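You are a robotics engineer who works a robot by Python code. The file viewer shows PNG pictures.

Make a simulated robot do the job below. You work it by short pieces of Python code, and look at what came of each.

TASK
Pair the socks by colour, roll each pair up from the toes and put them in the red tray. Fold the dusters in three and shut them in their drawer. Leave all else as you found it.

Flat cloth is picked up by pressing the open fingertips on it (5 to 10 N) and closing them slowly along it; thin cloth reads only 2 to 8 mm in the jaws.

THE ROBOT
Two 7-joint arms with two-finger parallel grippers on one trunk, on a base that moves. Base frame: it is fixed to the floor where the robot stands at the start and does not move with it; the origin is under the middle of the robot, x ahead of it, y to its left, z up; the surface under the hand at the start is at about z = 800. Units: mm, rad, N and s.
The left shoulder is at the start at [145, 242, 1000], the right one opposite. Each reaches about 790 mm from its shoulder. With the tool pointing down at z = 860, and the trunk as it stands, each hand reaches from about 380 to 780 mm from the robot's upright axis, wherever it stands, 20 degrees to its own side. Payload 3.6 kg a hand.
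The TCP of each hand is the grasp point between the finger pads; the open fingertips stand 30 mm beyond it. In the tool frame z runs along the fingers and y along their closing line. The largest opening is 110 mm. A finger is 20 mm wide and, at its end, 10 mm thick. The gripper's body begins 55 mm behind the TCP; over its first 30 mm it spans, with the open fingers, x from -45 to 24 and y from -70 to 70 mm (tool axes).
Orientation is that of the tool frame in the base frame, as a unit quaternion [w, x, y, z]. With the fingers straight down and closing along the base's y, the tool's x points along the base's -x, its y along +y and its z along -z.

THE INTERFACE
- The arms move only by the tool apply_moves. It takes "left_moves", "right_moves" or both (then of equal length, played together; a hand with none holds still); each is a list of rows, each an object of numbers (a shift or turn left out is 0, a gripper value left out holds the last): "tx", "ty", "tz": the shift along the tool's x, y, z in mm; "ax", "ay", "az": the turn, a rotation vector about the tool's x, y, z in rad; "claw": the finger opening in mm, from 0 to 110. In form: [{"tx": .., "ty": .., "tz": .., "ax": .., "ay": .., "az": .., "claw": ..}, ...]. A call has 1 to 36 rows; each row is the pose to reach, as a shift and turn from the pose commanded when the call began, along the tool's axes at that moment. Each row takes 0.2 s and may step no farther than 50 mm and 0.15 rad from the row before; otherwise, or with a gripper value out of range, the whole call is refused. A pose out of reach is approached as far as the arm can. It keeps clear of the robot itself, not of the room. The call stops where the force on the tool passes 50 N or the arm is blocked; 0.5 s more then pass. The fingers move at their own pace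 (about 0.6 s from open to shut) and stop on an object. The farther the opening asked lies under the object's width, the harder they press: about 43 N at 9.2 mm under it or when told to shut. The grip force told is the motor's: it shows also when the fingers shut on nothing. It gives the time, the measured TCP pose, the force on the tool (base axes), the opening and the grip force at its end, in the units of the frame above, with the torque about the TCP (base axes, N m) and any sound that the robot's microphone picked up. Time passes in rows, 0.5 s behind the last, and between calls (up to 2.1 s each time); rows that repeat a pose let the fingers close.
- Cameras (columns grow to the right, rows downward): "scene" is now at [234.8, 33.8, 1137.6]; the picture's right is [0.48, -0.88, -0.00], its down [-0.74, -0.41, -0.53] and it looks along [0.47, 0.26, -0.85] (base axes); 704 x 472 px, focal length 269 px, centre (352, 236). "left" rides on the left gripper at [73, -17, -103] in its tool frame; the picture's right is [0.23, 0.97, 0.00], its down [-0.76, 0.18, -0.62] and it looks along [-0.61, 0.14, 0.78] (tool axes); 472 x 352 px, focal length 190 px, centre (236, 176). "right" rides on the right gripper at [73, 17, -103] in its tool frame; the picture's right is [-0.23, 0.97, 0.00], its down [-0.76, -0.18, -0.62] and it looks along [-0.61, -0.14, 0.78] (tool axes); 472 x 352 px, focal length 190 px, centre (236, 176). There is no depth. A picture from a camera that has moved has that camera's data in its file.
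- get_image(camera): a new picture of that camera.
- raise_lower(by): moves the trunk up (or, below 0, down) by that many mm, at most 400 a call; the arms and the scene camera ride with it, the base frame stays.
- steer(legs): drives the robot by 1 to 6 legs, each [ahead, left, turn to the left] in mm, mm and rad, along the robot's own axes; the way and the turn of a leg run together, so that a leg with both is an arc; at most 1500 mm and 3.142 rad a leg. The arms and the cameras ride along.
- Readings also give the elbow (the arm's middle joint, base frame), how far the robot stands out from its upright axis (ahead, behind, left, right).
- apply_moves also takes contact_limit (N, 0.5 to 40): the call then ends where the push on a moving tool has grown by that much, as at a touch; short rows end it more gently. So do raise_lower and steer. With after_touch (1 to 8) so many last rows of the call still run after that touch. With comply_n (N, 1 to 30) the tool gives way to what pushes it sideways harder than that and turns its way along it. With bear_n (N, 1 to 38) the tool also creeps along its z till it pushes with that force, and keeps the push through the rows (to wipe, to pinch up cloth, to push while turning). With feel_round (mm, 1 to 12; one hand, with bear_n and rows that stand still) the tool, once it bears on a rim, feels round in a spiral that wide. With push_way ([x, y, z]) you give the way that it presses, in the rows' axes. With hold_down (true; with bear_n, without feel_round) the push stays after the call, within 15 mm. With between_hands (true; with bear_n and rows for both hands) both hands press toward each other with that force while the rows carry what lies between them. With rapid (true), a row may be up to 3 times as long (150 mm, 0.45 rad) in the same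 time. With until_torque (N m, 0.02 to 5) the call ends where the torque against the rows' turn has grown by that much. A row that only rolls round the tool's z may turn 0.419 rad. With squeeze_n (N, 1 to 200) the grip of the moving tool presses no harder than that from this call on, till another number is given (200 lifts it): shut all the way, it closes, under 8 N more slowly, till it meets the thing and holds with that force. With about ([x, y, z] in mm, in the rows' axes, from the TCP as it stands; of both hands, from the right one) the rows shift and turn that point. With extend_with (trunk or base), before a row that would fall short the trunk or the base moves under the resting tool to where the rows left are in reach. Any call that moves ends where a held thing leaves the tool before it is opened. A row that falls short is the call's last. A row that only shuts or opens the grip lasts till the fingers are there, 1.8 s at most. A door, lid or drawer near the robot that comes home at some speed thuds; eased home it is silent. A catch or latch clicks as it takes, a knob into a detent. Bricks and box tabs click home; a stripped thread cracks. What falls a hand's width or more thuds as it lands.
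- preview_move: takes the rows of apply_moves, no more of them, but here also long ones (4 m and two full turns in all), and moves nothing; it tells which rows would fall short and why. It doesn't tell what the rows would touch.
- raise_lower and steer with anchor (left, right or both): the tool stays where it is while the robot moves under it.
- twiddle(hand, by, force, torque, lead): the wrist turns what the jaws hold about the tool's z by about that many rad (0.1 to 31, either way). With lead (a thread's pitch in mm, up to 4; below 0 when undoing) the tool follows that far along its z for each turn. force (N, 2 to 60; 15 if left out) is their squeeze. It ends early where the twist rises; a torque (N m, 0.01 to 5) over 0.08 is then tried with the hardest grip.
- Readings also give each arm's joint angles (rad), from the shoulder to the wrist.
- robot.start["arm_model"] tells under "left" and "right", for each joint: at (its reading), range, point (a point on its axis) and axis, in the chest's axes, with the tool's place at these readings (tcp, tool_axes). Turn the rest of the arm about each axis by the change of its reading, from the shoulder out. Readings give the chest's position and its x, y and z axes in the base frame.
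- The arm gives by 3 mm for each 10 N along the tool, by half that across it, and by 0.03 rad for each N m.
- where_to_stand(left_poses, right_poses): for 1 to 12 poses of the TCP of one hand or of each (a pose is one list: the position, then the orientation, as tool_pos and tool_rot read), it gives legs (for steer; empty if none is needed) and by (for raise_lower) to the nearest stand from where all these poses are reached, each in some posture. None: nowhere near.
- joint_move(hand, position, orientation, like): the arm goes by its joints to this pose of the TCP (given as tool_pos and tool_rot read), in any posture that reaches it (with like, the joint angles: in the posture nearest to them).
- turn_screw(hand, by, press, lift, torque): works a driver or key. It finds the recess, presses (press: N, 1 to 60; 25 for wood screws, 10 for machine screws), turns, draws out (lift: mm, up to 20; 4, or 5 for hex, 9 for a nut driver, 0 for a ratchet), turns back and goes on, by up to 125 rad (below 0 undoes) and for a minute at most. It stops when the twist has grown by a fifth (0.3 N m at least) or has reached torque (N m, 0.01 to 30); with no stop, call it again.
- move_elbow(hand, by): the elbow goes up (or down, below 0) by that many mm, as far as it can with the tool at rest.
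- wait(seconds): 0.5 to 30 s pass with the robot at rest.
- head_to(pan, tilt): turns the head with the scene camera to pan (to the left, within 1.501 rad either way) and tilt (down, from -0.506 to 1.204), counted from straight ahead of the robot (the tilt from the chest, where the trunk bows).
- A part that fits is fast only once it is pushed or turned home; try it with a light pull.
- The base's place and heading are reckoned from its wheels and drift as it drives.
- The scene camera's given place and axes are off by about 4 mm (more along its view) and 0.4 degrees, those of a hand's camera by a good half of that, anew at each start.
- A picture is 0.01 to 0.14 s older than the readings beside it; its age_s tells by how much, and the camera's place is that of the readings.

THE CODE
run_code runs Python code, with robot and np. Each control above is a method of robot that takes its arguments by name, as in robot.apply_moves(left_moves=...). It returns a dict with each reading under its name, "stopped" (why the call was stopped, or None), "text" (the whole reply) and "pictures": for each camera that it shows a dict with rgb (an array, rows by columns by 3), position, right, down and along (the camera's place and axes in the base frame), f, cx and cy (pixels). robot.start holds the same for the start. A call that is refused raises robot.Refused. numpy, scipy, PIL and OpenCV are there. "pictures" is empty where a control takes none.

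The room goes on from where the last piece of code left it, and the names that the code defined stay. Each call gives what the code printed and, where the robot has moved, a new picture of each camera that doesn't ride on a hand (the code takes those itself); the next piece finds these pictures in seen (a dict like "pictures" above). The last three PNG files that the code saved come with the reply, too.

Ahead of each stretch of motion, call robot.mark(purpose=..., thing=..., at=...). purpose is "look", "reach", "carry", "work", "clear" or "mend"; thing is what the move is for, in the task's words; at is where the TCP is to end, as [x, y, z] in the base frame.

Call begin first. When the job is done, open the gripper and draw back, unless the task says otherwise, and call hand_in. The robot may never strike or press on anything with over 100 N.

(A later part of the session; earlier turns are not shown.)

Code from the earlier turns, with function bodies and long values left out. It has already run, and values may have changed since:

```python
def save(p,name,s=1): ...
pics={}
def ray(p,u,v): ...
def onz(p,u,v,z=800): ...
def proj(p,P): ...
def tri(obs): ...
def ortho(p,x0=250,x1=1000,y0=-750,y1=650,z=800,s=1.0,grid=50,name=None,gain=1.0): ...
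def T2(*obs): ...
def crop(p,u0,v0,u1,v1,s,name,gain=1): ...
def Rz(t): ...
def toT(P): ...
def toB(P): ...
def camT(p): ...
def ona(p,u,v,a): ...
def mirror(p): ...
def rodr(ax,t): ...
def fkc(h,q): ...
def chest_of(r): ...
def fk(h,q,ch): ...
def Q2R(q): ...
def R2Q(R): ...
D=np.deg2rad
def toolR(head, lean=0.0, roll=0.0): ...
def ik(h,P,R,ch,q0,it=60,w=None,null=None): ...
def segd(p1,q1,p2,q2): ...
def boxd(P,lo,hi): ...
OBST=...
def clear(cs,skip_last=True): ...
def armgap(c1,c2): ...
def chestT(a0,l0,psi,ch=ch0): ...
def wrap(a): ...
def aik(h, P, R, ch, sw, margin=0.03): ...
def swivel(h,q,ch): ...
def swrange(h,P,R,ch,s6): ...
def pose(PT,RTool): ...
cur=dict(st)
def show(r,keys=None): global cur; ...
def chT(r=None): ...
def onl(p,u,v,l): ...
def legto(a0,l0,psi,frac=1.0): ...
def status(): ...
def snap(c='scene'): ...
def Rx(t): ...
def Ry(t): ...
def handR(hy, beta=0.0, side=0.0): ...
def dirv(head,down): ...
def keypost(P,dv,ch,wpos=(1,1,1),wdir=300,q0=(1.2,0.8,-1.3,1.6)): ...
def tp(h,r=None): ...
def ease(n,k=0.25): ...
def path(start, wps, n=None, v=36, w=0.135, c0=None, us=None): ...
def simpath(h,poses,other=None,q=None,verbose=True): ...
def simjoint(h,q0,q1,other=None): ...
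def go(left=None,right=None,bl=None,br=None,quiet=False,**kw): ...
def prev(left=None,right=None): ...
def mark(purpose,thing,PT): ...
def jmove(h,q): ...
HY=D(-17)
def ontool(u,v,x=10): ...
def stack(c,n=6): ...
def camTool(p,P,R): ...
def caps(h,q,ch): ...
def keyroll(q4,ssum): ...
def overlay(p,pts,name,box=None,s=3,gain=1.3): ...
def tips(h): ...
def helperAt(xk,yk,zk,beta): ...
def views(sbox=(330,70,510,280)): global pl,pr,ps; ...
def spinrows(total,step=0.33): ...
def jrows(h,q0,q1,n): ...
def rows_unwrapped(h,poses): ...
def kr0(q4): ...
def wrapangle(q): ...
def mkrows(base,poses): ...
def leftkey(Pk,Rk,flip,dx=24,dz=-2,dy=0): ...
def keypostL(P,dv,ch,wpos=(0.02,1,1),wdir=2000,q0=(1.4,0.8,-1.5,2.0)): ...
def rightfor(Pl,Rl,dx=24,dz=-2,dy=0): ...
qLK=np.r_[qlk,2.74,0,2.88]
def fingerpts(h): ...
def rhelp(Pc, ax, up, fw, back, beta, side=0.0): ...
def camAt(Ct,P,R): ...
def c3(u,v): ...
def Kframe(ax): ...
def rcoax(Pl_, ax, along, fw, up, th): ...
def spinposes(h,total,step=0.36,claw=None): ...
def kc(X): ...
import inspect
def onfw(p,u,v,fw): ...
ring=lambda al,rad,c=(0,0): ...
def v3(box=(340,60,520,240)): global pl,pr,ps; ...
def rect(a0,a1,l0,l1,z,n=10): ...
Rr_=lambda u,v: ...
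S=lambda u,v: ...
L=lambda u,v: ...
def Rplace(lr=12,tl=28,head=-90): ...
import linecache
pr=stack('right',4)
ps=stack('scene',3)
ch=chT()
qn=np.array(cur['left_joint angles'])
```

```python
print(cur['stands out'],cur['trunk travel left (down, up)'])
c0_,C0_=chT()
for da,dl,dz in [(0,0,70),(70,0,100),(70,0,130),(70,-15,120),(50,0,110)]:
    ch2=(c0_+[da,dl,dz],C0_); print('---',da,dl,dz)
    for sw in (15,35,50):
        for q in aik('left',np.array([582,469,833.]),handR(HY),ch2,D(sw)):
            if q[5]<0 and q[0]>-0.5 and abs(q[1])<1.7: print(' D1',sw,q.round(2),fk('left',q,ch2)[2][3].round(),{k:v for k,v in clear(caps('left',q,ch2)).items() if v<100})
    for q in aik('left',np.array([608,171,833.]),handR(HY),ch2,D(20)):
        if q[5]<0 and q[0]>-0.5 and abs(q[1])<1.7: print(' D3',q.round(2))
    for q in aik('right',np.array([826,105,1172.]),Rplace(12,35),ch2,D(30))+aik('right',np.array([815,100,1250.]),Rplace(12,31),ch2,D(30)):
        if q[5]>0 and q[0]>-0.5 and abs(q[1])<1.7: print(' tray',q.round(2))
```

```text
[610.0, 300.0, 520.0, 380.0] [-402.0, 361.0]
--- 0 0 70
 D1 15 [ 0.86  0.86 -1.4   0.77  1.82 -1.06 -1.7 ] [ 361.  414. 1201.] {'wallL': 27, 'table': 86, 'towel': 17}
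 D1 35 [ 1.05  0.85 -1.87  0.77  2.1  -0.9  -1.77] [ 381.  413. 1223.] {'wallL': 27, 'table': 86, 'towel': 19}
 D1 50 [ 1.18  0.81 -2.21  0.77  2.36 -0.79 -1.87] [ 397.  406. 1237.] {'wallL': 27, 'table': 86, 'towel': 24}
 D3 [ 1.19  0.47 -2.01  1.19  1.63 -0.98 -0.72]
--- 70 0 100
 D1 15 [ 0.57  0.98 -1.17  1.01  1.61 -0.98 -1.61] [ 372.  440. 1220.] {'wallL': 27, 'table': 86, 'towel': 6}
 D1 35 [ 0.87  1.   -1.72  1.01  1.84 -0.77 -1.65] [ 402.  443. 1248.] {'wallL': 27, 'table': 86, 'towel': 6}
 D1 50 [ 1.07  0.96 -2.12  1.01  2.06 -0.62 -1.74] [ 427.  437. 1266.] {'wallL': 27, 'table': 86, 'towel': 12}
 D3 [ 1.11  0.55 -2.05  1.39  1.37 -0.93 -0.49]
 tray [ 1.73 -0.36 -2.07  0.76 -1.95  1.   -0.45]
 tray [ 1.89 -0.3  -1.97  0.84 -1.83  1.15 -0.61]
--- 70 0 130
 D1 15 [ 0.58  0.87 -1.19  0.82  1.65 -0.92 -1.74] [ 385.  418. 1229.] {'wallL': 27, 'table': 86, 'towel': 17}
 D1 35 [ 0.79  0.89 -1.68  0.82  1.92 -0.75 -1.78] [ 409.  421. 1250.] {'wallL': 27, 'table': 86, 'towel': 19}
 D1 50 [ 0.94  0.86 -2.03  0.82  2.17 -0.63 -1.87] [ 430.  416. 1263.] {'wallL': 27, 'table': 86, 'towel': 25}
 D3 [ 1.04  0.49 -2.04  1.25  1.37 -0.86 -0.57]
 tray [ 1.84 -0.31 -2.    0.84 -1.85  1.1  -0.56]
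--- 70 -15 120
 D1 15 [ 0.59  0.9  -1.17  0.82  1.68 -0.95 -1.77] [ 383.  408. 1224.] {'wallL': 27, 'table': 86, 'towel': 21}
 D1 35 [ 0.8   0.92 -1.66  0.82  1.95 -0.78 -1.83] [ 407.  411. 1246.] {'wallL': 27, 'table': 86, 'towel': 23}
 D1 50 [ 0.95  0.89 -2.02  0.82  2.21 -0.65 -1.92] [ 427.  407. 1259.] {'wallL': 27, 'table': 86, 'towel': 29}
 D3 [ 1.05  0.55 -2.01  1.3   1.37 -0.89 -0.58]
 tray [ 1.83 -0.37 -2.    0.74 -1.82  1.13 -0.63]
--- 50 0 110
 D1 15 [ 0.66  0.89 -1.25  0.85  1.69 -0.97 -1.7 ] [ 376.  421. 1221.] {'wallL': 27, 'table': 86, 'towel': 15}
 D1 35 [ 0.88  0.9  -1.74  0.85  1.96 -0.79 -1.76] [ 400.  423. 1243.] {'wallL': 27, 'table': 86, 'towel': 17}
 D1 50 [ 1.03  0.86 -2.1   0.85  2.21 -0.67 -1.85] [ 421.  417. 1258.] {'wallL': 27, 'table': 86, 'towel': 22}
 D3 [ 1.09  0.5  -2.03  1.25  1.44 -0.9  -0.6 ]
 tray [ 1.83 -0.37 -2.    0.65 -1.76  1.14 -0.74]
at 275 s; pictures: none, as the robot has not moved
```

```python
print({k:(np.round(camT(v)['position']),np.round(camT(v)['along'],2)) for k,v in pics.items()})
box=[[a,515,z] for a in np.linspace(200,472,10) for z in (980,1240)]+[[472,515,z] for z in np.linspace(980,1240,10)]
ks=list(pics.keys())
ims=[]
for k in ks:
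    c=camT(pics[k]); uv,w=proj(c,np.array([[472,515,1100.]]))
    print(k,uv.round(),w.round())
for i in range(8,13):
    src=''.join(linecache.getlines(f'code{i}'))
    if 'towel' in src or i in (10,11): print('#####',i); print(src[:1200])
```

```text
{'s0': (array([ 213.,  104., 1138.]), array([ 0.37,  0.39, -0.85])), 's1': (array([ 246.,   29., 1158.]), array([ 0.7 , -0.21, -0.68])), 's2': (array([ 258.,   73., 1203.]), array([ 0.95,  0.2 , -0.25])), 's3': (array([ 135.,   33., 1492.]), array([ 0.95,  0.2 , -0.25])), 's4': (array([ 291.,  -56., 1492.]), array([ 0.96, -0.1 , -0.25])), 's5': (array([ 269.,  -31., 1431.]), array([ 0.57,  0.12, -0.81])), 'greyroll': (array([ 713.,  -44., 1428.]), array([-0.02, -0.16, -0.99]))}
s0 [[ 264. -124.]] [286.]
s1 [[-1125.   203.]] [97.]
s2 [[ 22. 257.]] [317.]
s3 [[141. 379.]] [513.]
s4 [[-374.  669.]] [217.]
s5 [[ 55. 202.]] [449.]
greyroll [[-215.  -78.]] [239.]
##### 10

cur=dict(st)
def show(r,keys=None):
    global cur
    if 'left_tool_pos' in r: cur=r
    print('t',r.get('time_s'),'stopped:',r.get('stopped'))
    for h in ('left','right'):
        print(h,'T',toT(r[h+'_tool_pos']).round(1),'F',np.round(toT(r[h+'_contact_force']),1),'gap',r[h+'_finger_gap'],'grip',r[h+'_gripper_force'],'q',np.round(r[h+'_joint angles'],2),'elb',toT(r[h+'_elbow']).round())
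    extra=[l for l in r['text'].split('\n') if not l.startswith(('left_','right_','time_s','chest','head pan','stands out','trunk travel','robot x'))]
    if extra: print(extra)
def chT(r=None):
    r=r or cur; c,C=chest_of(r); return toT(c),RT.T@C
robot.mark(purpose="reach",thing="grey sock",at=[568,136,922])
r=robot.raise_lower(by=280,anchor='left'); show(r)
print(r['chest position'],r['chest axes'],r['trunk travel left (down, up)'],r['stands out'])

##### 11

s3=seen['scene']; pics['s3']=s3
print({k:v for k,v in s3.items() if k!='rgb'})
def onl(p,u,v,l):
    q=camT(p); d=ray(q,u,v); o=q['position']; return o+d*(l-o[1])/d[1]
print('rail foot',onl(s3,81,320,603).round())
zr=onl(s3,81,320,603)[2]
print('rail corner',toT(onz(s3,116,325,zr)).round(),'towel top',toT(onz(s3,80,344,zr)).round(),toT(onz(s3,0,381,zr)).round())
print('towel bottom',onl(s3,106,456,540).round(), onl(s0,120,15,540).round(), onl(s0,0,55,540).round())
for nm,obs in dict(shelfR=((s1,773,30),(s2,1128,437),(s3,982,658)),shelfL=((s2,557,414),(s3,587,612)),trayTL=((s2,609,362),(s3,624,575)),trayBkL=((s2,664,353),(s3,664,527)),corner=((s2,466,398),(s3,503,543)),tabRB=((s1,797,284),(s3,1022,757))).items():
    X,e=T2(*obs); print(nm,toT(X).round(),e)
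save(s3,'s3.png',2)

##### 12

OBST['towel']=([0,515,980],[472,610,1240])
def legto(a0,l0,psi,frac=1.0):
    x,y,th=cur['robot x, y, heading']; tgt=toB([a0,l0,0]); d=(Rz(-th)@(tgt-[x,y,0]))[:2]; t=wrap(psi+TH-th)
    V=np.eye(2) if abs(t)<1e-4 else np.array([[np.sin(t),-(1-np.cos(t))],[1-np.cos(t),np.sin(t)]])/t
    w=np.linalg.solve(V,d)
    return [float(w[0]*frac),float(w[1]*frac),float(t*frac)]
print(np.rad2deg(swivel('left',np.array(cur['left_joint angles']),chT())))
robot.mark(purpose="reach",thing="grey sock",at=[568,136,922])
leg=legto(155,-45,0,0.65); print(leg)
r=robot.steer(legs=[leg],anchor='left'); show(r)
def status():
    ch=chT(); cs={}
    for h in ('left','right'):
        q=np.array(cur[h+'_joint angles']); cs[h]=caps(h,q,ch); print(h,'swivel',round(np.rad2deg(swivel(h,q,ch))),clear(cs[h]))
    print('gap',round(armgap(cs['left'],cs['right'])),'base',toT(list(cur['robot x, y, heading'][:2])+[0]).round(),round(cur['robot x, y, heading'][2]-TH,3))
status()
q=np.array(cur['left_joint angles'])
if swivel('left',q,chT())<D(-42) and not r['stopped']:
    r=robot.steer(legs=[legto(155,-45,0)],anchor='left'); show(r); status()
at 275 s; pictures: none, as the robot has not moved
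```

```python
overlay(pics['s3'],box,'a.png',(0,280,240,472),4,1.2)
overlay(pics['s5'],box,'b.png',(0,130,200,380),4,1.4)
overlay(pics['s2'],box,'c.png',(0,100,240,400),3,1.2)
```

```text
at 275 s; pictures: a.png, b.png, c.png
```

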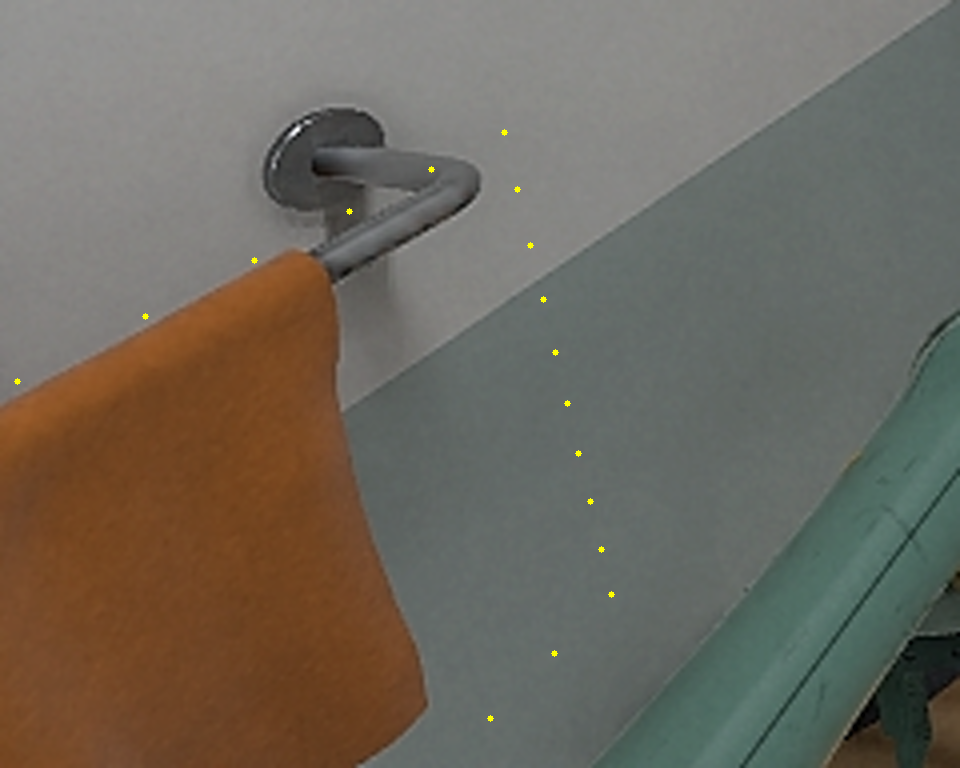

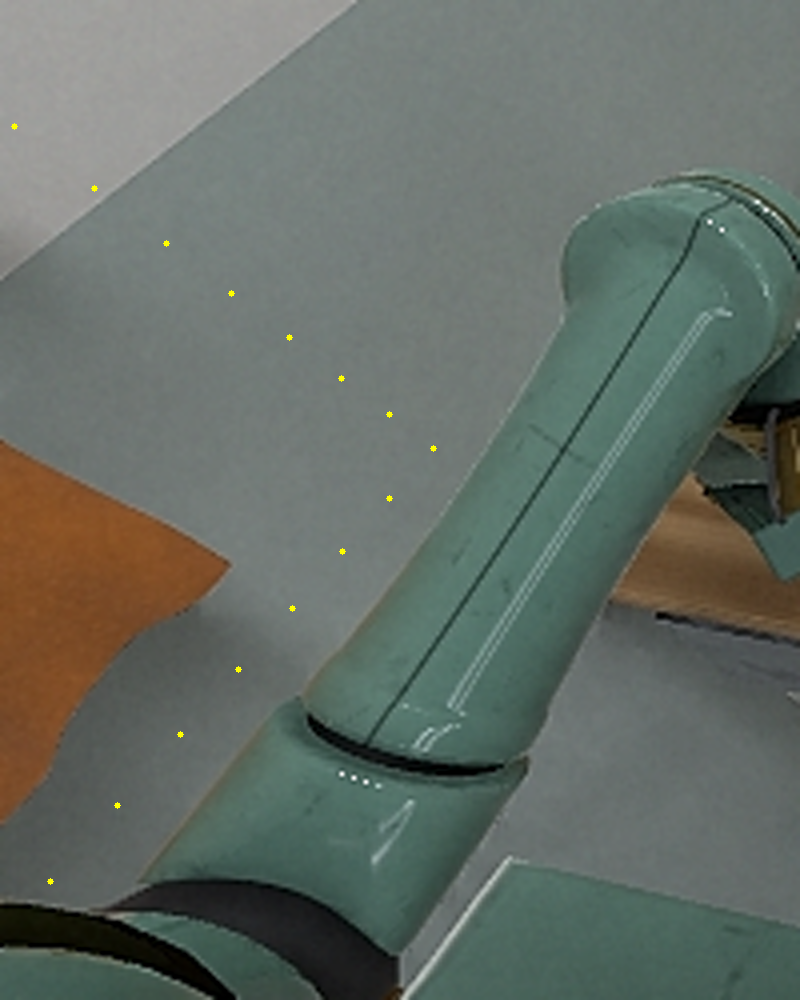

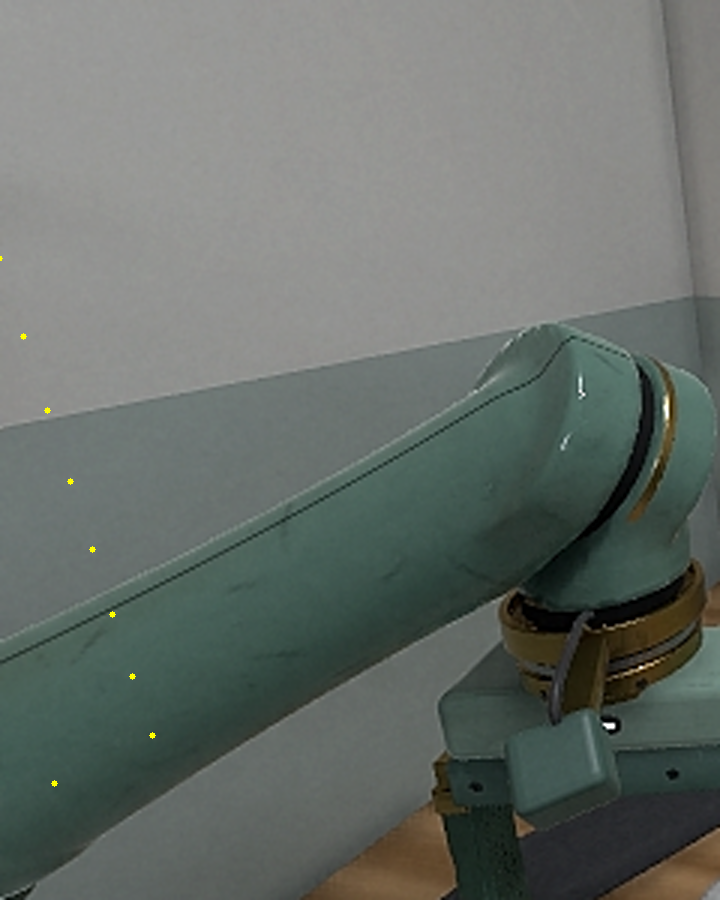

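```python
OBST['towel']=([0,522,990],[410,610,1235]); OBST['rail']=([0,520,1210],[474,610,1236])
mark('reach','dark sock',[582,469,835])
r=robot.raise_lower(by=120); show(r)
leg=legto(228,-44,0); print(leg)
r=robot.steer(legs=[leg]); show(r); status(); print(chT()[0],cur['stands out'])
ps=stack('scene',3); ortho(camT(ps),x0=460,x1=960,y0=40,y1=600,z=804,s=2,grid=20,name='o.png',gain=1.8)
```

```text
t 277.4 stopped: None
left T [ 595.9  -21.  1295. ] F [-0.4 -0.2 -0.1] gap 9.1 grip 0.0 q [ 1.74  0.79 -1.98  2.   -2.3  -0.16 -2.23] elb [ 417.  400. 1430.]
right T [ 715.   -61.  1418.9] F [ 0.6  0.8 -0.5] gap 51.0 grip 0.1 q [ 2.05  0.28 -1.72  1.26 -1.66  1.37 -0.54] elb [ 459. -348. 1538.]
[80.60869135371817, 0.1813839879335447, 0.0009999999999998899]
t 279.0 stopped: None
left T [ 678.   -21.  1295.3] F [-0.5 -0.2  0.1] gap 9.1 grip 0.0 q [ 1.74  0.79 -1.99  2.   -2.3  -0.16 -2.23] elb [ 498.  400. 1430.]
right T [ 797.1  -60.4 1419.8] F [ 0.9  0.7 -0.7] gap 51.0 grip 0.1 q [ 2.05  0.28 -1.72  1.26 -1.66  1.37 -0.54] elb [ 542. -347. 1538.]
left swivel 15 {'shelf': 154, 'tray': 110, 'brL': 290, 'brR': 253, 'wallL': 138, 'wallB': 259, 'table': 424, 'towel': 184, 'rail': 167}
right swivel 15 {'shelf': 263, 'tray': 213, 'brL': 430, 'brR': 293, 'wallL': 620, 'wallB': 152, 'table': 582, 'towel': 679, 'rail': 652}
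gap 135 base [232. -47.   0.] 0.008
[ 243.22470391  -45.99460196 1407.7       ] [610.0, 300.0, 520.0, 370.0]
at 279 s; pictures: scene, o.png
```

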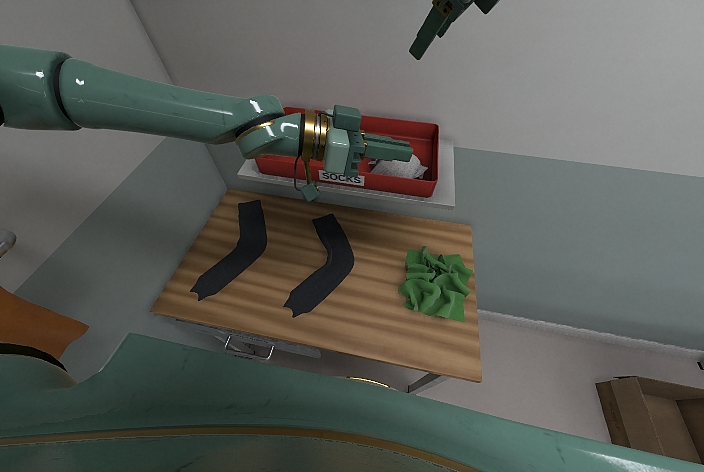

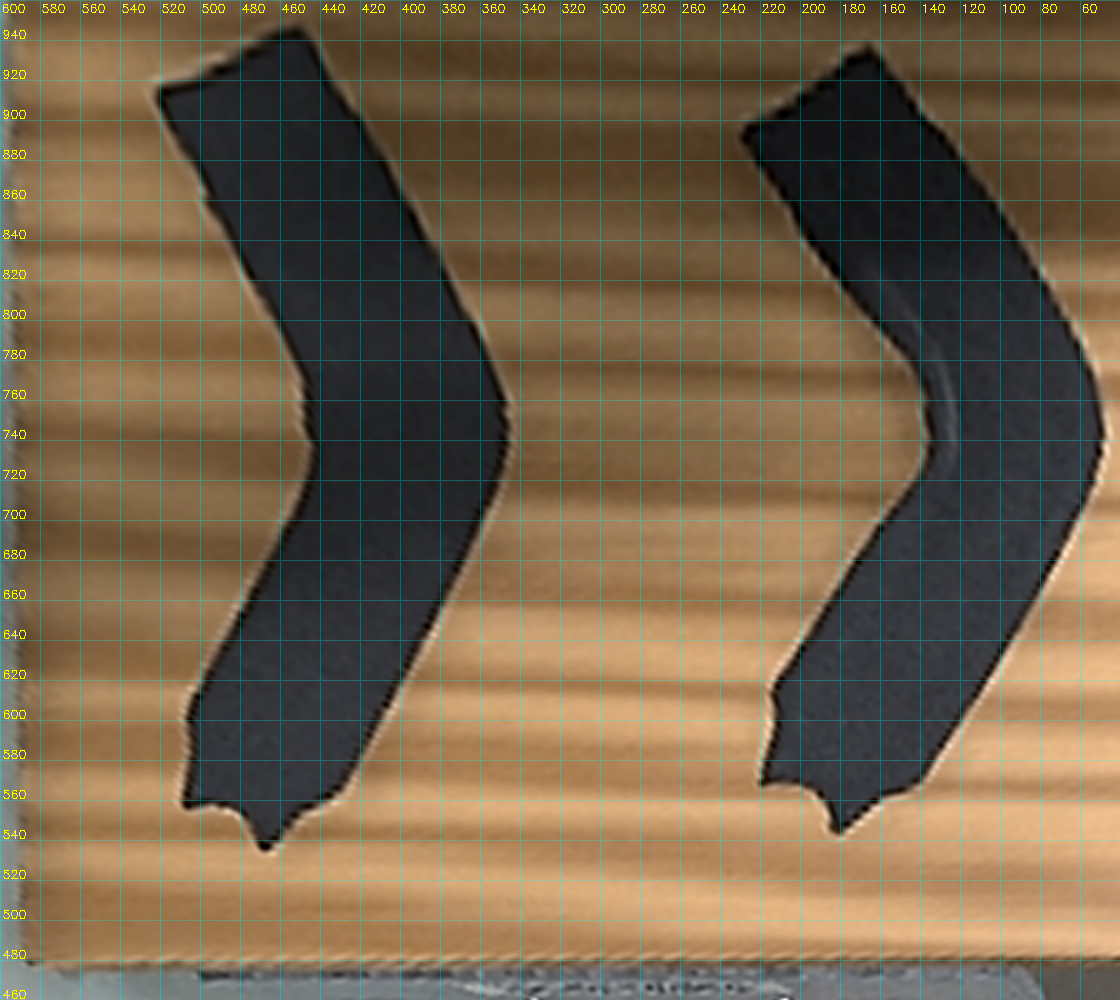

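```python
ch=chT(); qn=np.array(cur['left_joint angles'])
Ph=np.array([584,462,875.]); sols={}
for q in aik('left',Ph,handR(HY),ch,D(42)):
    if q[0]>-0.5 and abs(q[1])<1.7:
        print(q.round(2),fk('left',q,ch)[2][3].round()); simjoint('left',qn,q); sols[int(np.sign(q[5]))]=q
```

```text
[ 1.02  1.02 -2.    1.11 -1.61  0.72  1.17] [ 411.  448. 1297.]
0.0 [ 678.  -20. 1295.] [ 0.27 -0.94 -0.22] gap 135 {'tray': 110}
0.12 [ 727.   25. 1240.] [ 0.43 -0.84 -0.33] gap 164 {'shelf': 82, 'tray': 40}
0.25 [ 760.   80. 1178.] [ 0.53 -0.72 -0.46] gap 192 {'shelf': 28, 'tray': -14}
0.38 [ 773.  143. 1112.] [ 0.56 -0.57 -0.6 ] gap 261 {'shelf': -14, 'tray': -18, 'brL': 109, 'wallL': 119, 'rail': 104}
0.5 [ 766.  211. 1048.] [ 0.53 -0.42 -0.73] gap 307 {'shelf': -31, 'tray': -32, 'brL': 68, 'wallL': 112, 'towel': 99, 'rail': 87}
0.62 [741. 279. 990.] [ 0.45 -0.28 -0.85] gap 359 {'shelf': -23, 'tray': -18, 'brL': 86, 'wallL': 107, 'towel': 80, 'rail': 70}
0.75 [699. 345. 940.] [ 0.32 -0.15 -0.93] gap 359 {'shelf': 41, 'tray': 91, 'brL': 115, 'wallL': 101, 'towel': 62, 'rail': 51}
0.88 [646. 406. 901.] [ 0.17 -0.06 -0.98] gap 359 {'shelf': 107, 'wallL': 95, 'towel': 47, 'rail': 30}
1.0 [585. 462. 875.] [ 0.  0. -1.] gap 359 {'wallL': 34, 'towel': 26, 'rail': 12}
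[ 1.02  1.02 -2.    1.11  1.9  -0.72 -1.6 ] [ 411.  448. 1297.]
0.0 [ 678.  -20. 1295.] [ 0.27 -0.94 -0.22] gap 135 {'tray': 110}
0.12 [ 729.   17. 1270.] [ 0.44 -0.88 -0.17] gap 133 {'shelf': 95, 'tray': 51}
0.25 [ 781.   74. 1230.] [ 0.64 -0.75 -0.18] gap 177 {'shelf': 42, 'tray': 4}
0.38 [ 818.  151. 1172.] [ 0.8  -0.53 -0.28] gap 241 {'shelf': -2, 'tray': -22, 'brL': 104, 'wallL': 119, 'rail': 104}
0.5 [ 825.  241. 1100.] [ 0.85 -0.26 -0.46] gap 300 {'shelf': -27, 'tray': -32, 'brL': 29, 'wallL': 112, 'towel': 99, 'rail': 87}
0.62 [ 795.  328. 1023.] [ 0.74 -0.01 -0.67] gap 359 {'shelf': -3, 'tray': 4, 'brL': 49, 'wallL': 107, 'towel': 80, 'rail': 70}
0.75 [733. 399. 955.] [ 0.5   0.13 -0.85] gap 359 {'shelf': 56, 'tray': 96, 'wallL': 101, 'towel': 62, 'rail': 51}
0.88 [656. 443. 905.] [ 0.22  0.14 -0.97] gap 359 {'shelf': 107, 'wallL': 85, 'towel': 47, 'rail': 30}
1.0 [585. 462. 875.] [ 0.  0. -1.] gap 359 {'wallL': 34, 'towel': 26, 'rail': 12}
at 279 s; pictures: none, as the robot has not moved
```

```python
def jclear(h,q0,q1,ch=None,n=15):
    ch=ch or chT(); mn={}
    for t in np.linspace(0,1,n):
        for k,x in clear(caps(h,q0+(q1-q0)*t,ch)).items(): mn[k]=min(mn.get(k,1e9),x)
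    return {k:v for k,v in mn.items() if v<110}
for P in [(560,200,1050),(560,300,980),(530,330,960),(560,120,1120),(580,230,1020)]:
    for sw in (25,45):
        for q in aik('left',np.array(P,float),handR(HY,D(0),D(-10)),ch,D(sw)):
            if q[0]>-0.5 and abs(q[1])<1.7 and q[5]>0: print(P,sw,q.round(2),fk('left',q,ch)[2][3].round(),jclear('left',qn,q))
```

```text
(560, 200, 1050) 25 [ 1.67  0.97 -2.28  2.08 -2.01  1.    2.11] [ 457.  441. 1403.] {'shelf': 52, 'tray': 50, 'wallL': 97}
(560, 300, 980) 25 [ 1.3   1.17 -2.03  1.82 -1.98  0.97  1.69] [ 398.  473. 1352.] {'shelf': 12, 'tray': 17, 'wallL': 65, 'towel': 59, 'rail': 53}
(530, 330, 960) 25 [ 1.05  1.26 -1.82  1.82 -2.04  0.96  1.6 ] [ 361.  485. 1338.] {'shelf': 15, 'tray': 19, 'wallL': 53, 'towel': 32, 'rail': 30}
(560, 120, 1120) 25 [ 1.85  0.75 -2.25  2.19 -1.9   1.06  2.35] [ 501.  393. 1452.] {'shelf': 83, 'tray': 72}
(580, 230, 1020) 25 [ 1.55  1.   -2.21  1.93 -1.97  0.98  1.94] [ 449.  445. 1381.] {'shelf': 30, 'tray': 30, 'wallL': 93, 'towel': 107, 'rail': 101}
at 279 s; pictures: none, as the robot has not moved
```

```python
Pm=np.array([560,130,1110.]); Rm=handR(HY,D(0),D(-10))
qm=[q for q in aik('left',Pm,Rm,ch,D(25)) if q[0]>-0.5 and abs(q[1])<1.7 and q[5]>0][0]; print(qm.round(2),jclear('left',qn,qm))
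L=path((Pm,Rm),[([572,260,925],handR(HY,0,D(-3)),45),([583,455,862],handR(HY),45)],c0=9,v=40)
for P,R,c in L[::2]+[L[-1]]:
    out=[]
    for sw in (0,20,40):
        qs=[q for q in aik('left',P,R,ch,D(sw),margin=-0.3) if q[0]>-0.5 and abs(q[1])<1.7 and q[5]>0]
        if qs:
            cl=clear(caps('left',qs[0],ch)); out.append((sw,round(qs[0][2],2),fk('left',qs[0],ch)[2][3].round().tolist(),min(cl['towel'],cl['rail'],cl['wallL'])))
    print(P.round(),out)
# key pose in the new stand
qk=np.r_[1.28,0.8,-1.43,2.12,2.05,0,2.4]; Pk,Rk,_,_=fk('left',qk,ch); print(Pk,Rk.round(2),clear(caps('left',qk,ch)))
```

```text
[ 1.83  0.78 -2.26  2.18 -1.92  1.05  2.32] {'shelf': 79, 'tray': 69}
[ 561.  134. 1098.] [(0, np.float64(-1.63), [461.0, 428.0, 1338.0], 76), (20, np.float64(-2.16), [491.0, 409.0, 1418.0], 129), (40, np.float64(-2.53), [514.0, 363.0, 1488.0], 175)]
[ 563.  159. 1042.] [(0, np.float64(-1.6), [443.0, 432.0, 1309.0], 52), (20, np.float64(-2.15), [483.0, 416.0, 1381.0], 117), (40, np.float64(-2.54), [518.0, 372.0, 1444.0], 166)]
[567. 202. 977.] [(0, np.float64(-1.49), [414.0, 436.0, 1276.0], 31), (20, np.float64(-2.07), [463.0, 426.0, 1337.0], 76), (40, np.float64(-2.51), [507.0, 390.0, 1391.0], 143)]
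[571. 252. 930.] [(0, np.float64(-1.32), [386.0, 438.0, 1252.0], 22), (20, np.float64(-1.93), [436.0, 436.0, 1306.0], 48), (40, np.float64(-2.43), [485.0, 409.0, 1353.0], 100)]
[575. 312. 898.] [(0, np.float64(-1.12), [361.0, 439.0, 1237.0], 19), (20, np.float64(-1.74), [407.0, 445.0, 1284.0], 28), (40, np.float64(-2.3), [456.0, 428.0, 1326.0], 66)]
[579. 383. 873.] [(0, np.float64(-0.93), [346.0, 437.0, 1225.0], 21), (20, np.float64(-1.51), [384.0, 448.0, 1266.0], 17), (40, np.float64(-2.11), [427.0, 440.0, 1302.0], 37)]
[582. 442. 863.] [(0, np.float64(-0.84), [348.0, 433.0, 1221.0], 25), (20, np.float64(-1.37), [377.0, 445.0, 1256.0], 16), (40, np.float64(-1.95), [412.0, 443.0, 1287.0], 22)]
[583. 455. 862.] [(0, np.float64(-0.83), [349.0, 432.0, 1221.0], 26), (20, np.float64(-1.35), [377.0, 444.0, 1254.0], 16), (40, np.float64(-1.92), [410.0, 442.0, 1284.0], 19)]
[ 645.24166474  -52.40954679 1350.15693157] [[-0.04 -0.96  0.27]
 [ 0.03 -0.27 -0.96]
 [ 1.   -0.03  0.04]] {'shelf': 192, 'tray': 157, 'brL': 325, 'brR': 310, 'wallL': 138, 'wallB': 290, 'table': 476, 'towel': 116, 'rail': 96}
at 279 s; pictures: none, as the robot has not moved
```

```python
axL=dirv(D(-75),0); Ht=np.array([640,-70,1345.])
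Pw,Rw=rcoax(Ht,axL,115,0,-48,np.pi)
Pr,Rr=tp('right')
# right: roll the long way round so that the wrist ends where the later flip has room
Rmid=Rx(D(50))@Ry(D(-10))@toolR(D(-185))
gr=path((Pr,Rr),[((Pr+Pw)/2+[-10,-25,0],Rmid,56),(Pw,Rw,60)],c0=51,w=0.145)
print(len(gr)); qr=simpath('right',gr,other=qm); print([q.round(2) for q in aik('right',Pw,Rw,ch,D(-5)) if q[0]>0 and abs(q[1])<1.7])
print(prev(None,gr))
```

```text
27
sim right 27 rows err 0.0 gap 246 {} qend [ 1.28  0.89 -1.46  1.52 -0.54  1.42  1.01]
[array([ 1.22,  0.88, -1.37,  1.52, -0.6 ,  1.43,  1.05])]
preview: every row is in reach
every row is in reach
at 279 s; pictures: scene
```

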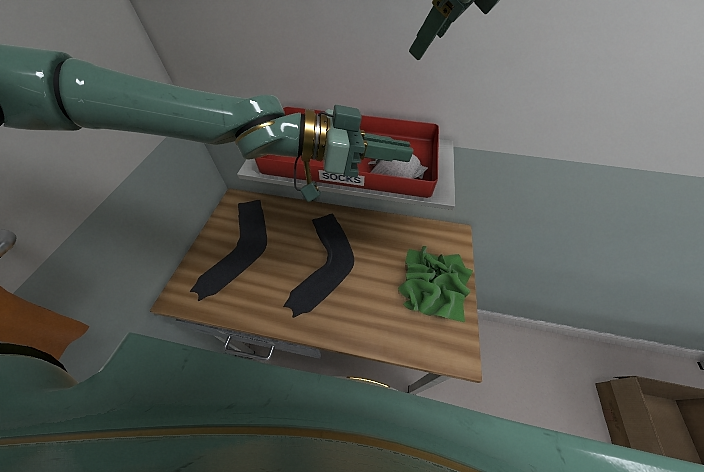

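```python
mark('reach','dark sock',[583,462,860])
r=jmove('left',qm); status()
L=path(tp('left'),[([572,260,920],handR(HY,0,D(-3)),45),([585,466,858],handR(HY),45)],c0=9,n=len(gr))
gr=path(tp('right'),[((Pr+Pw)/2+[-10,-25,0],Rmid,56),(Pw,Rw,60)],c0=51,n=len(L))
simpath('left',L,other=qr)
if not r['stopped'] and 'every row' in prev(L,gr):
    r=go(L,gr); status()
    pl=stack('left',2); overlay(pl,[],'l.png',None,2,2.0)
    ortho(camT(pl),x0=500,x1=700,y0=370,y1=590,z=805,s=4,grid=20,name='o.png',gain=2.2)
```

```text
t 283.9 stopped: None
left T [ 560.5  130.5 1110. ] F [-0.5 -0.2 -0.5] gap 9.1 grip 0.1 q [ 1.8   0.8  -2.22  2.18 -1.94  1.08  2.31] elb [ 494.  403. 1439.]
right T [ 796.   -60.9 1420.3] F [ 0.3  0.6 -0.6] gap 51.0 grip 0.1 q [ 2.05  0.28 -1.72  1.26 -1.66  1.37 -0.54] elb [ 541. -347. 1539.]
left swivel 23 {'shelf': 120, 'tray': 115, 'brL': 267, 'brR': 333, 'wallL': 135, 'wallB': 348, 'table': 362, 'towel': 188, 'rail': 173}
right swivel 16 {'shelf': 264, 'tray': 214, 'brL': 430, 'brR': 294, 'wallL': 620, 'wallB': 154, 'table': 582, 'towel': 679, 'rail': 651}
gap 244 base [232. -46.   0.] 0.008
sim left 27 rows err 0.0 gap 266 {'shelf': 101, 'tray': 111, 'wallL': 30, 'table': 111, 'towel': 42, 'rail': 22} qend [ 1.07  0.93 -2.19  1.   -1.34  0.62  1.07]
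preview: every row is in reach
t 289.6 stopped: None
left T [583.4 466.4 858.1] F [-0.5 -0.5  0.3] gap 45.1 grip 0.0 q [ 0.98  0.96 -2.    1.   -1.49  0.7   1.08] elb [ 416.  438. 1283.]
right T [ 669.7 -181.3 1297.4] F [-0.9  0.5 -1.7] gap 60.2 grip 0.0 q [ 1.29  0.89 -1.47  1.52 -0.54  1.42  1.02] elb [ 473. -511. 1345.]
["left joints allow a turn about the tool's z of: [4.014, -1.92]", "right joints allow a turn about the tool's z of: [2.618, -4.363]"]
left swivel 44 {'shelf': 168, 'tray': 211, 'brL': 253, 'brR': 597, 'wallL': 30, 'wallB': 329, 'table': 111, 'towel': 32, 'rail': 18}
right swivel -1 {'shelf': 142, 'tray': 145, 'brL': 501, 'brR': 207, 'wallL': 748, 'wallB': 219, 'table': 396, 'towel': 719, 'rail': 697}
gap 359 base [232. -46.   0.] 0.008
at 290 s; pictures: scene, l.png, o.png
```

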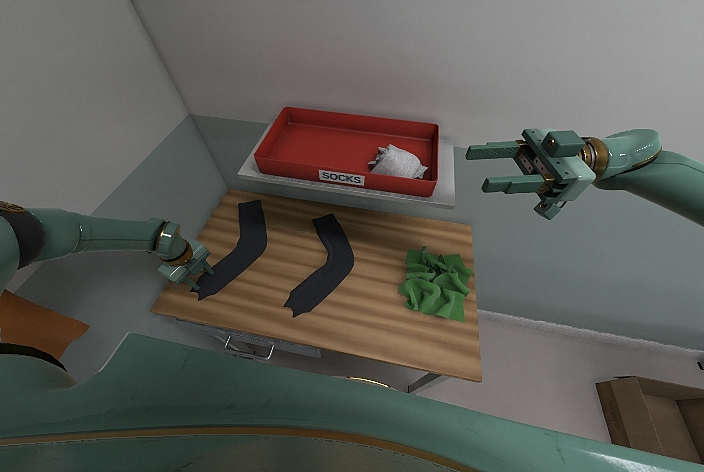

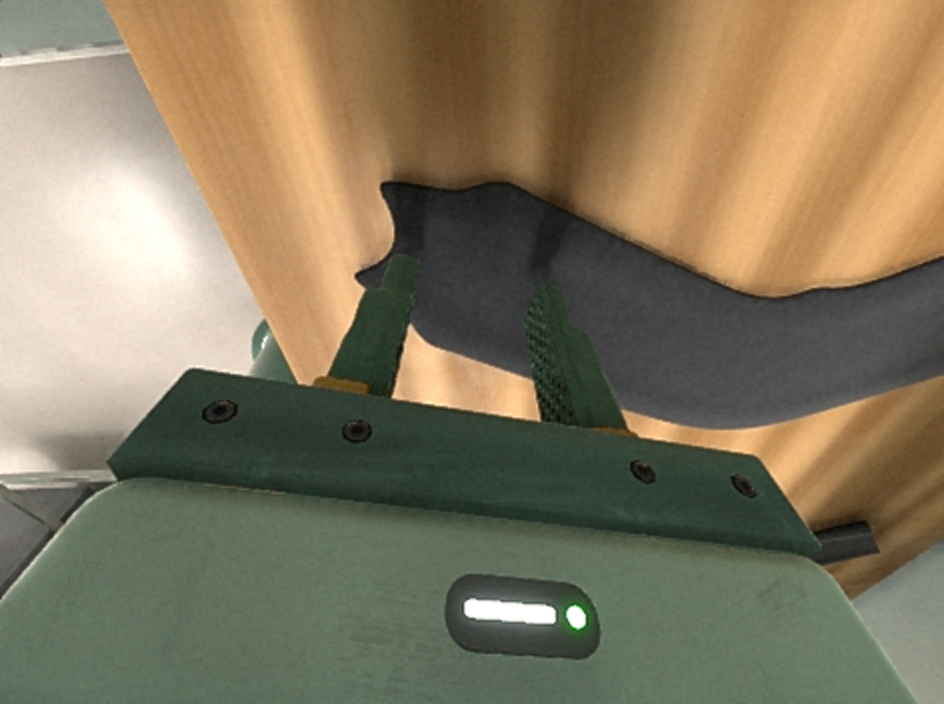

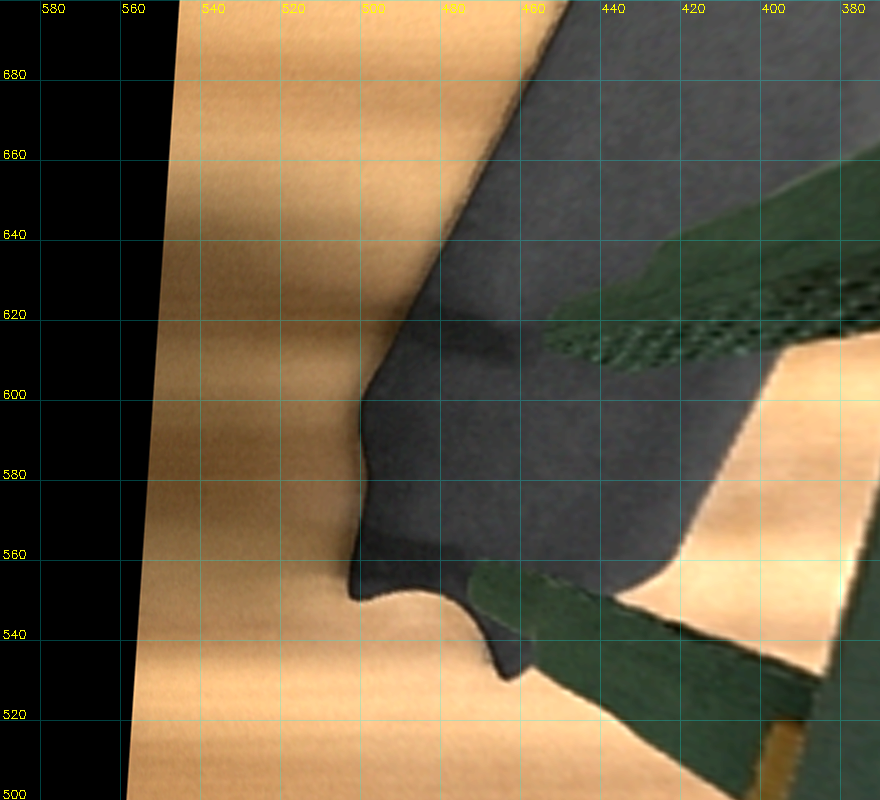

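```python
Rg=handR(HY); mark('reach','dark sock',[583,461,834])
r=go([([583,463,849],Rg,45),([583,461,842],Rg,45),([583,461,837],Rg,45),([583,461,833],Rg,45),([583,461,829],Rg,45),([583,461,825],Rg,45),([583,461,821],Rg,45)],contact_limit=3)
pl0=snap('left')
if r['stopped'] and tp('left')[0][2]<842:
    rows=[dict(claw=43),dict(claw=43)]+[dict(claw=c) for c in (38,33,28,23,18,13,0,0)]
    r=robot.apply_moves(left_moves=rows,bear_n=6,squeeze_n=20); show(r)
pl=snap('left'); overlay(pl0,[],'l0.png',(100,40,380,240),3.5,2.2); overlay(pl,[],'l.png',(100,40,380,240),3.5,2.2)
```

```text
t 291.5 stopped: stopped in row 5 (left hand): the force on the tool changed by as much as was asked; the commanded pose now lies on the row's line, as far along as the tool got
left T [583.9 460.5 835.1] F [-0.7 -0.2  1.6] gap 45.1 grip 0.0 q [ 0.91  0.9  -1.97  0.91 -1.46  0.66  1.06] elb [ 421.  423. 1262.]
right T [ 669.6 -181.5 1297.3] F [-0.9  0.5 -1.6] gap 60.2 grip 0.1 q [ 1.29  0.89 -1.47  1.52 -0.54  1.42  1.02] elb [ 473. -511. 1345.]
["left joints allow a turn about the tool's z of: [4.014, -1.92]", "stopped in row 5 (left hand): the force on the tool changed by as much as was asked; the commanded pose now lies on the row's line, as far along as the tool got"]
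t 300.7 stopped: None
left T [584.6 460.6 834.7] F [0.1 0.3 4.2] gap 3.5 grip 22.9 q [ 0.91  0.89 -1.97  0.9  -1.46  0.66  1.04] elb [ 421.  422. 1261.]
right T [ 669.6 -181.6 1297.4] F [-0.9  0.5 -2. ] gap 60.2 grip 0.1 q [ 1.29  0.89 -1.47  1.52 -0.54  1.42  1.02] elb [ 473. -511. 1345.]
["left joints allow a turn about the tool's z of: [4.014, -1.92]"]
at 301 s; pictures: scene, l0.png, l.png
```

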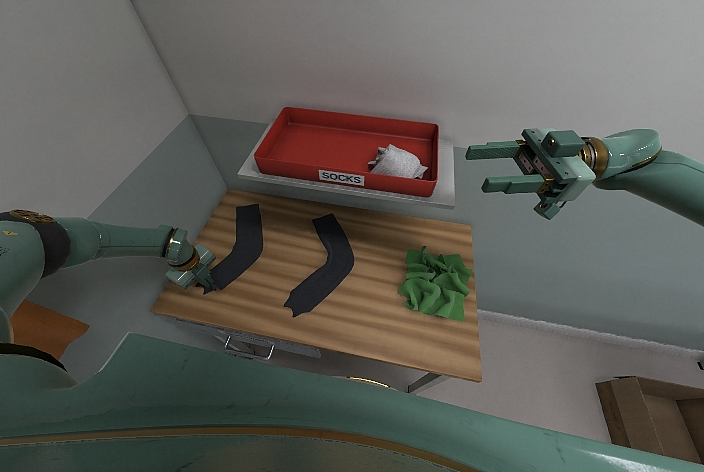

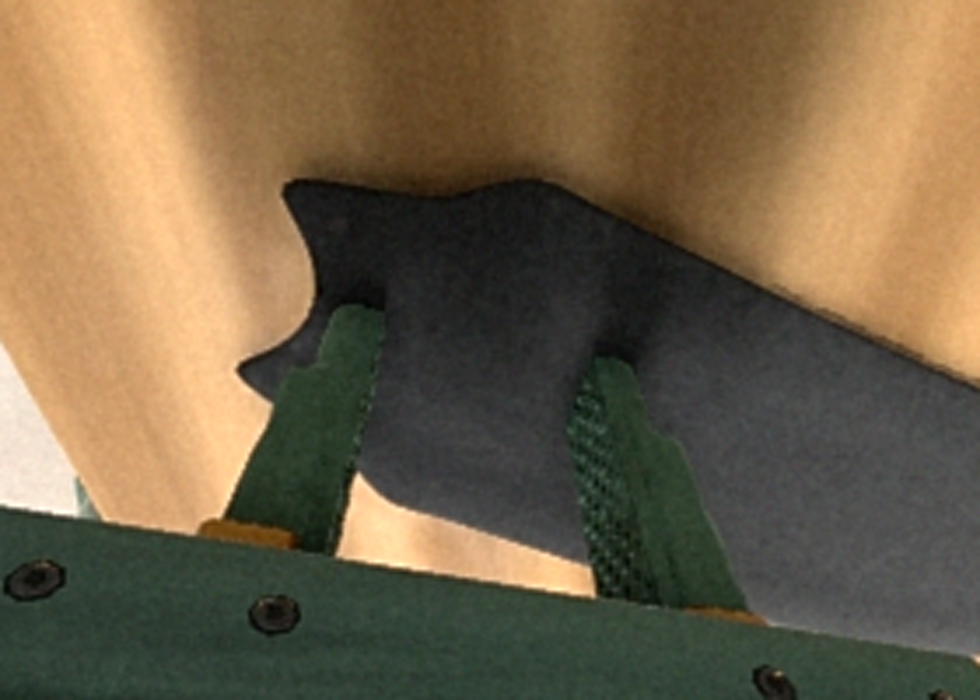

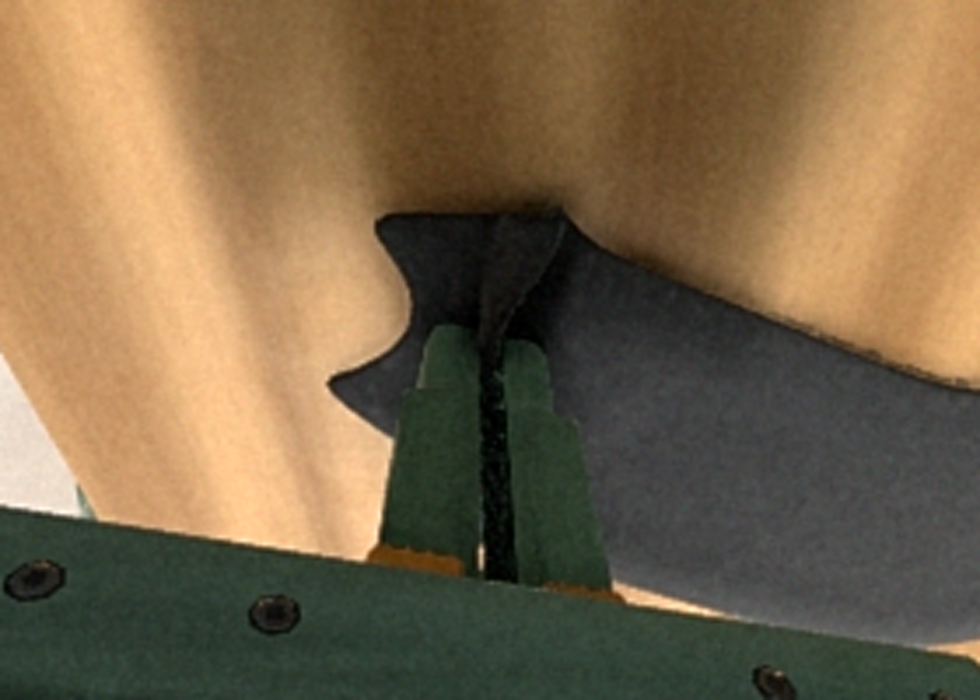

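```python
H2=HY-D(4)
L=path(tp('left'),[([603,435,895],handR(HY,D(8)),None),([650,340,975],handR(HY,D(20)),None),([665,165,985],handR(HY,D(20)),None),([660,48,965],handR(H2,D(20)),None),([628,105,905],handR(H2,D(10)),None),([605,162,858],handR(H2,0),None)],v=32)
simpath('left',L)
if 'every row' in prev(L):
    mark('carry','dark sock onto its partner',L[-1][0])
    go(L); status()
    pl=stack('left',2); overlay(pl,[],'l.png',None,2,2.2)
    ortho(camT(pl),x0=500,x1=700,y0=70,y1=290,z=805,s=4,grid=20,name='o2.png',gain=2.4)
    ortho(camT(stack('scene',2)),x0=460,x1=980,y0=-60,y1=500,z=804,s=2,grid=20,name='o.png',gain=2.0)
```

```text
sim left 33 rows err 0.0 gap 217 {'shelf': 39, 'tray': 56, 'wallL': 37, 'table': 92, 'towel': 26, 'rail': 12} qend [ 1.06  0.54 -2.02  1.39 -2.28  0.96  2.08]
preview: every row is in reach
t 307.6 stopped: None
left T [604.8 162.2 854.9] F [-0.6 -0.6 -0.1] gap 3.5 grip 22.8 q [ 1.03  0.54 -2.    1.37 -2.29  0.97  2.07] elb [ 492.  334. 1249.]
right T [ 669.8 -181.3 1297.4] F [-0.9  0.6 -1.7] gap 60.2 grip 0.0 q [ 1.29  0.89 -1.47  1.52 -0.54  1.42  1.01] elb [ 473. -511. 1346.]
["left joints allow a turn about the tool's z of: [5.236, -1.396]"]
left swivel 17 {'shelf': 102, 'tray': 118, 'brL': 224, 'brR': 325, 'wallL': 204, 'wallB': 309, 'table': 108, 'towel': 144, 'rail': 125}
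right swivel -1 {'shelf': 142, 'tray': 145, 'brL': 500, 'brR': 207, 'wallL': 748, 'wallB': 219, 'table': 396, 'towel': 718, 'rail': 697}
gap 346 base [232. -46.   0.] 0.008
at 308 s; pictures: scene, l.png, o2.png, o.png
```

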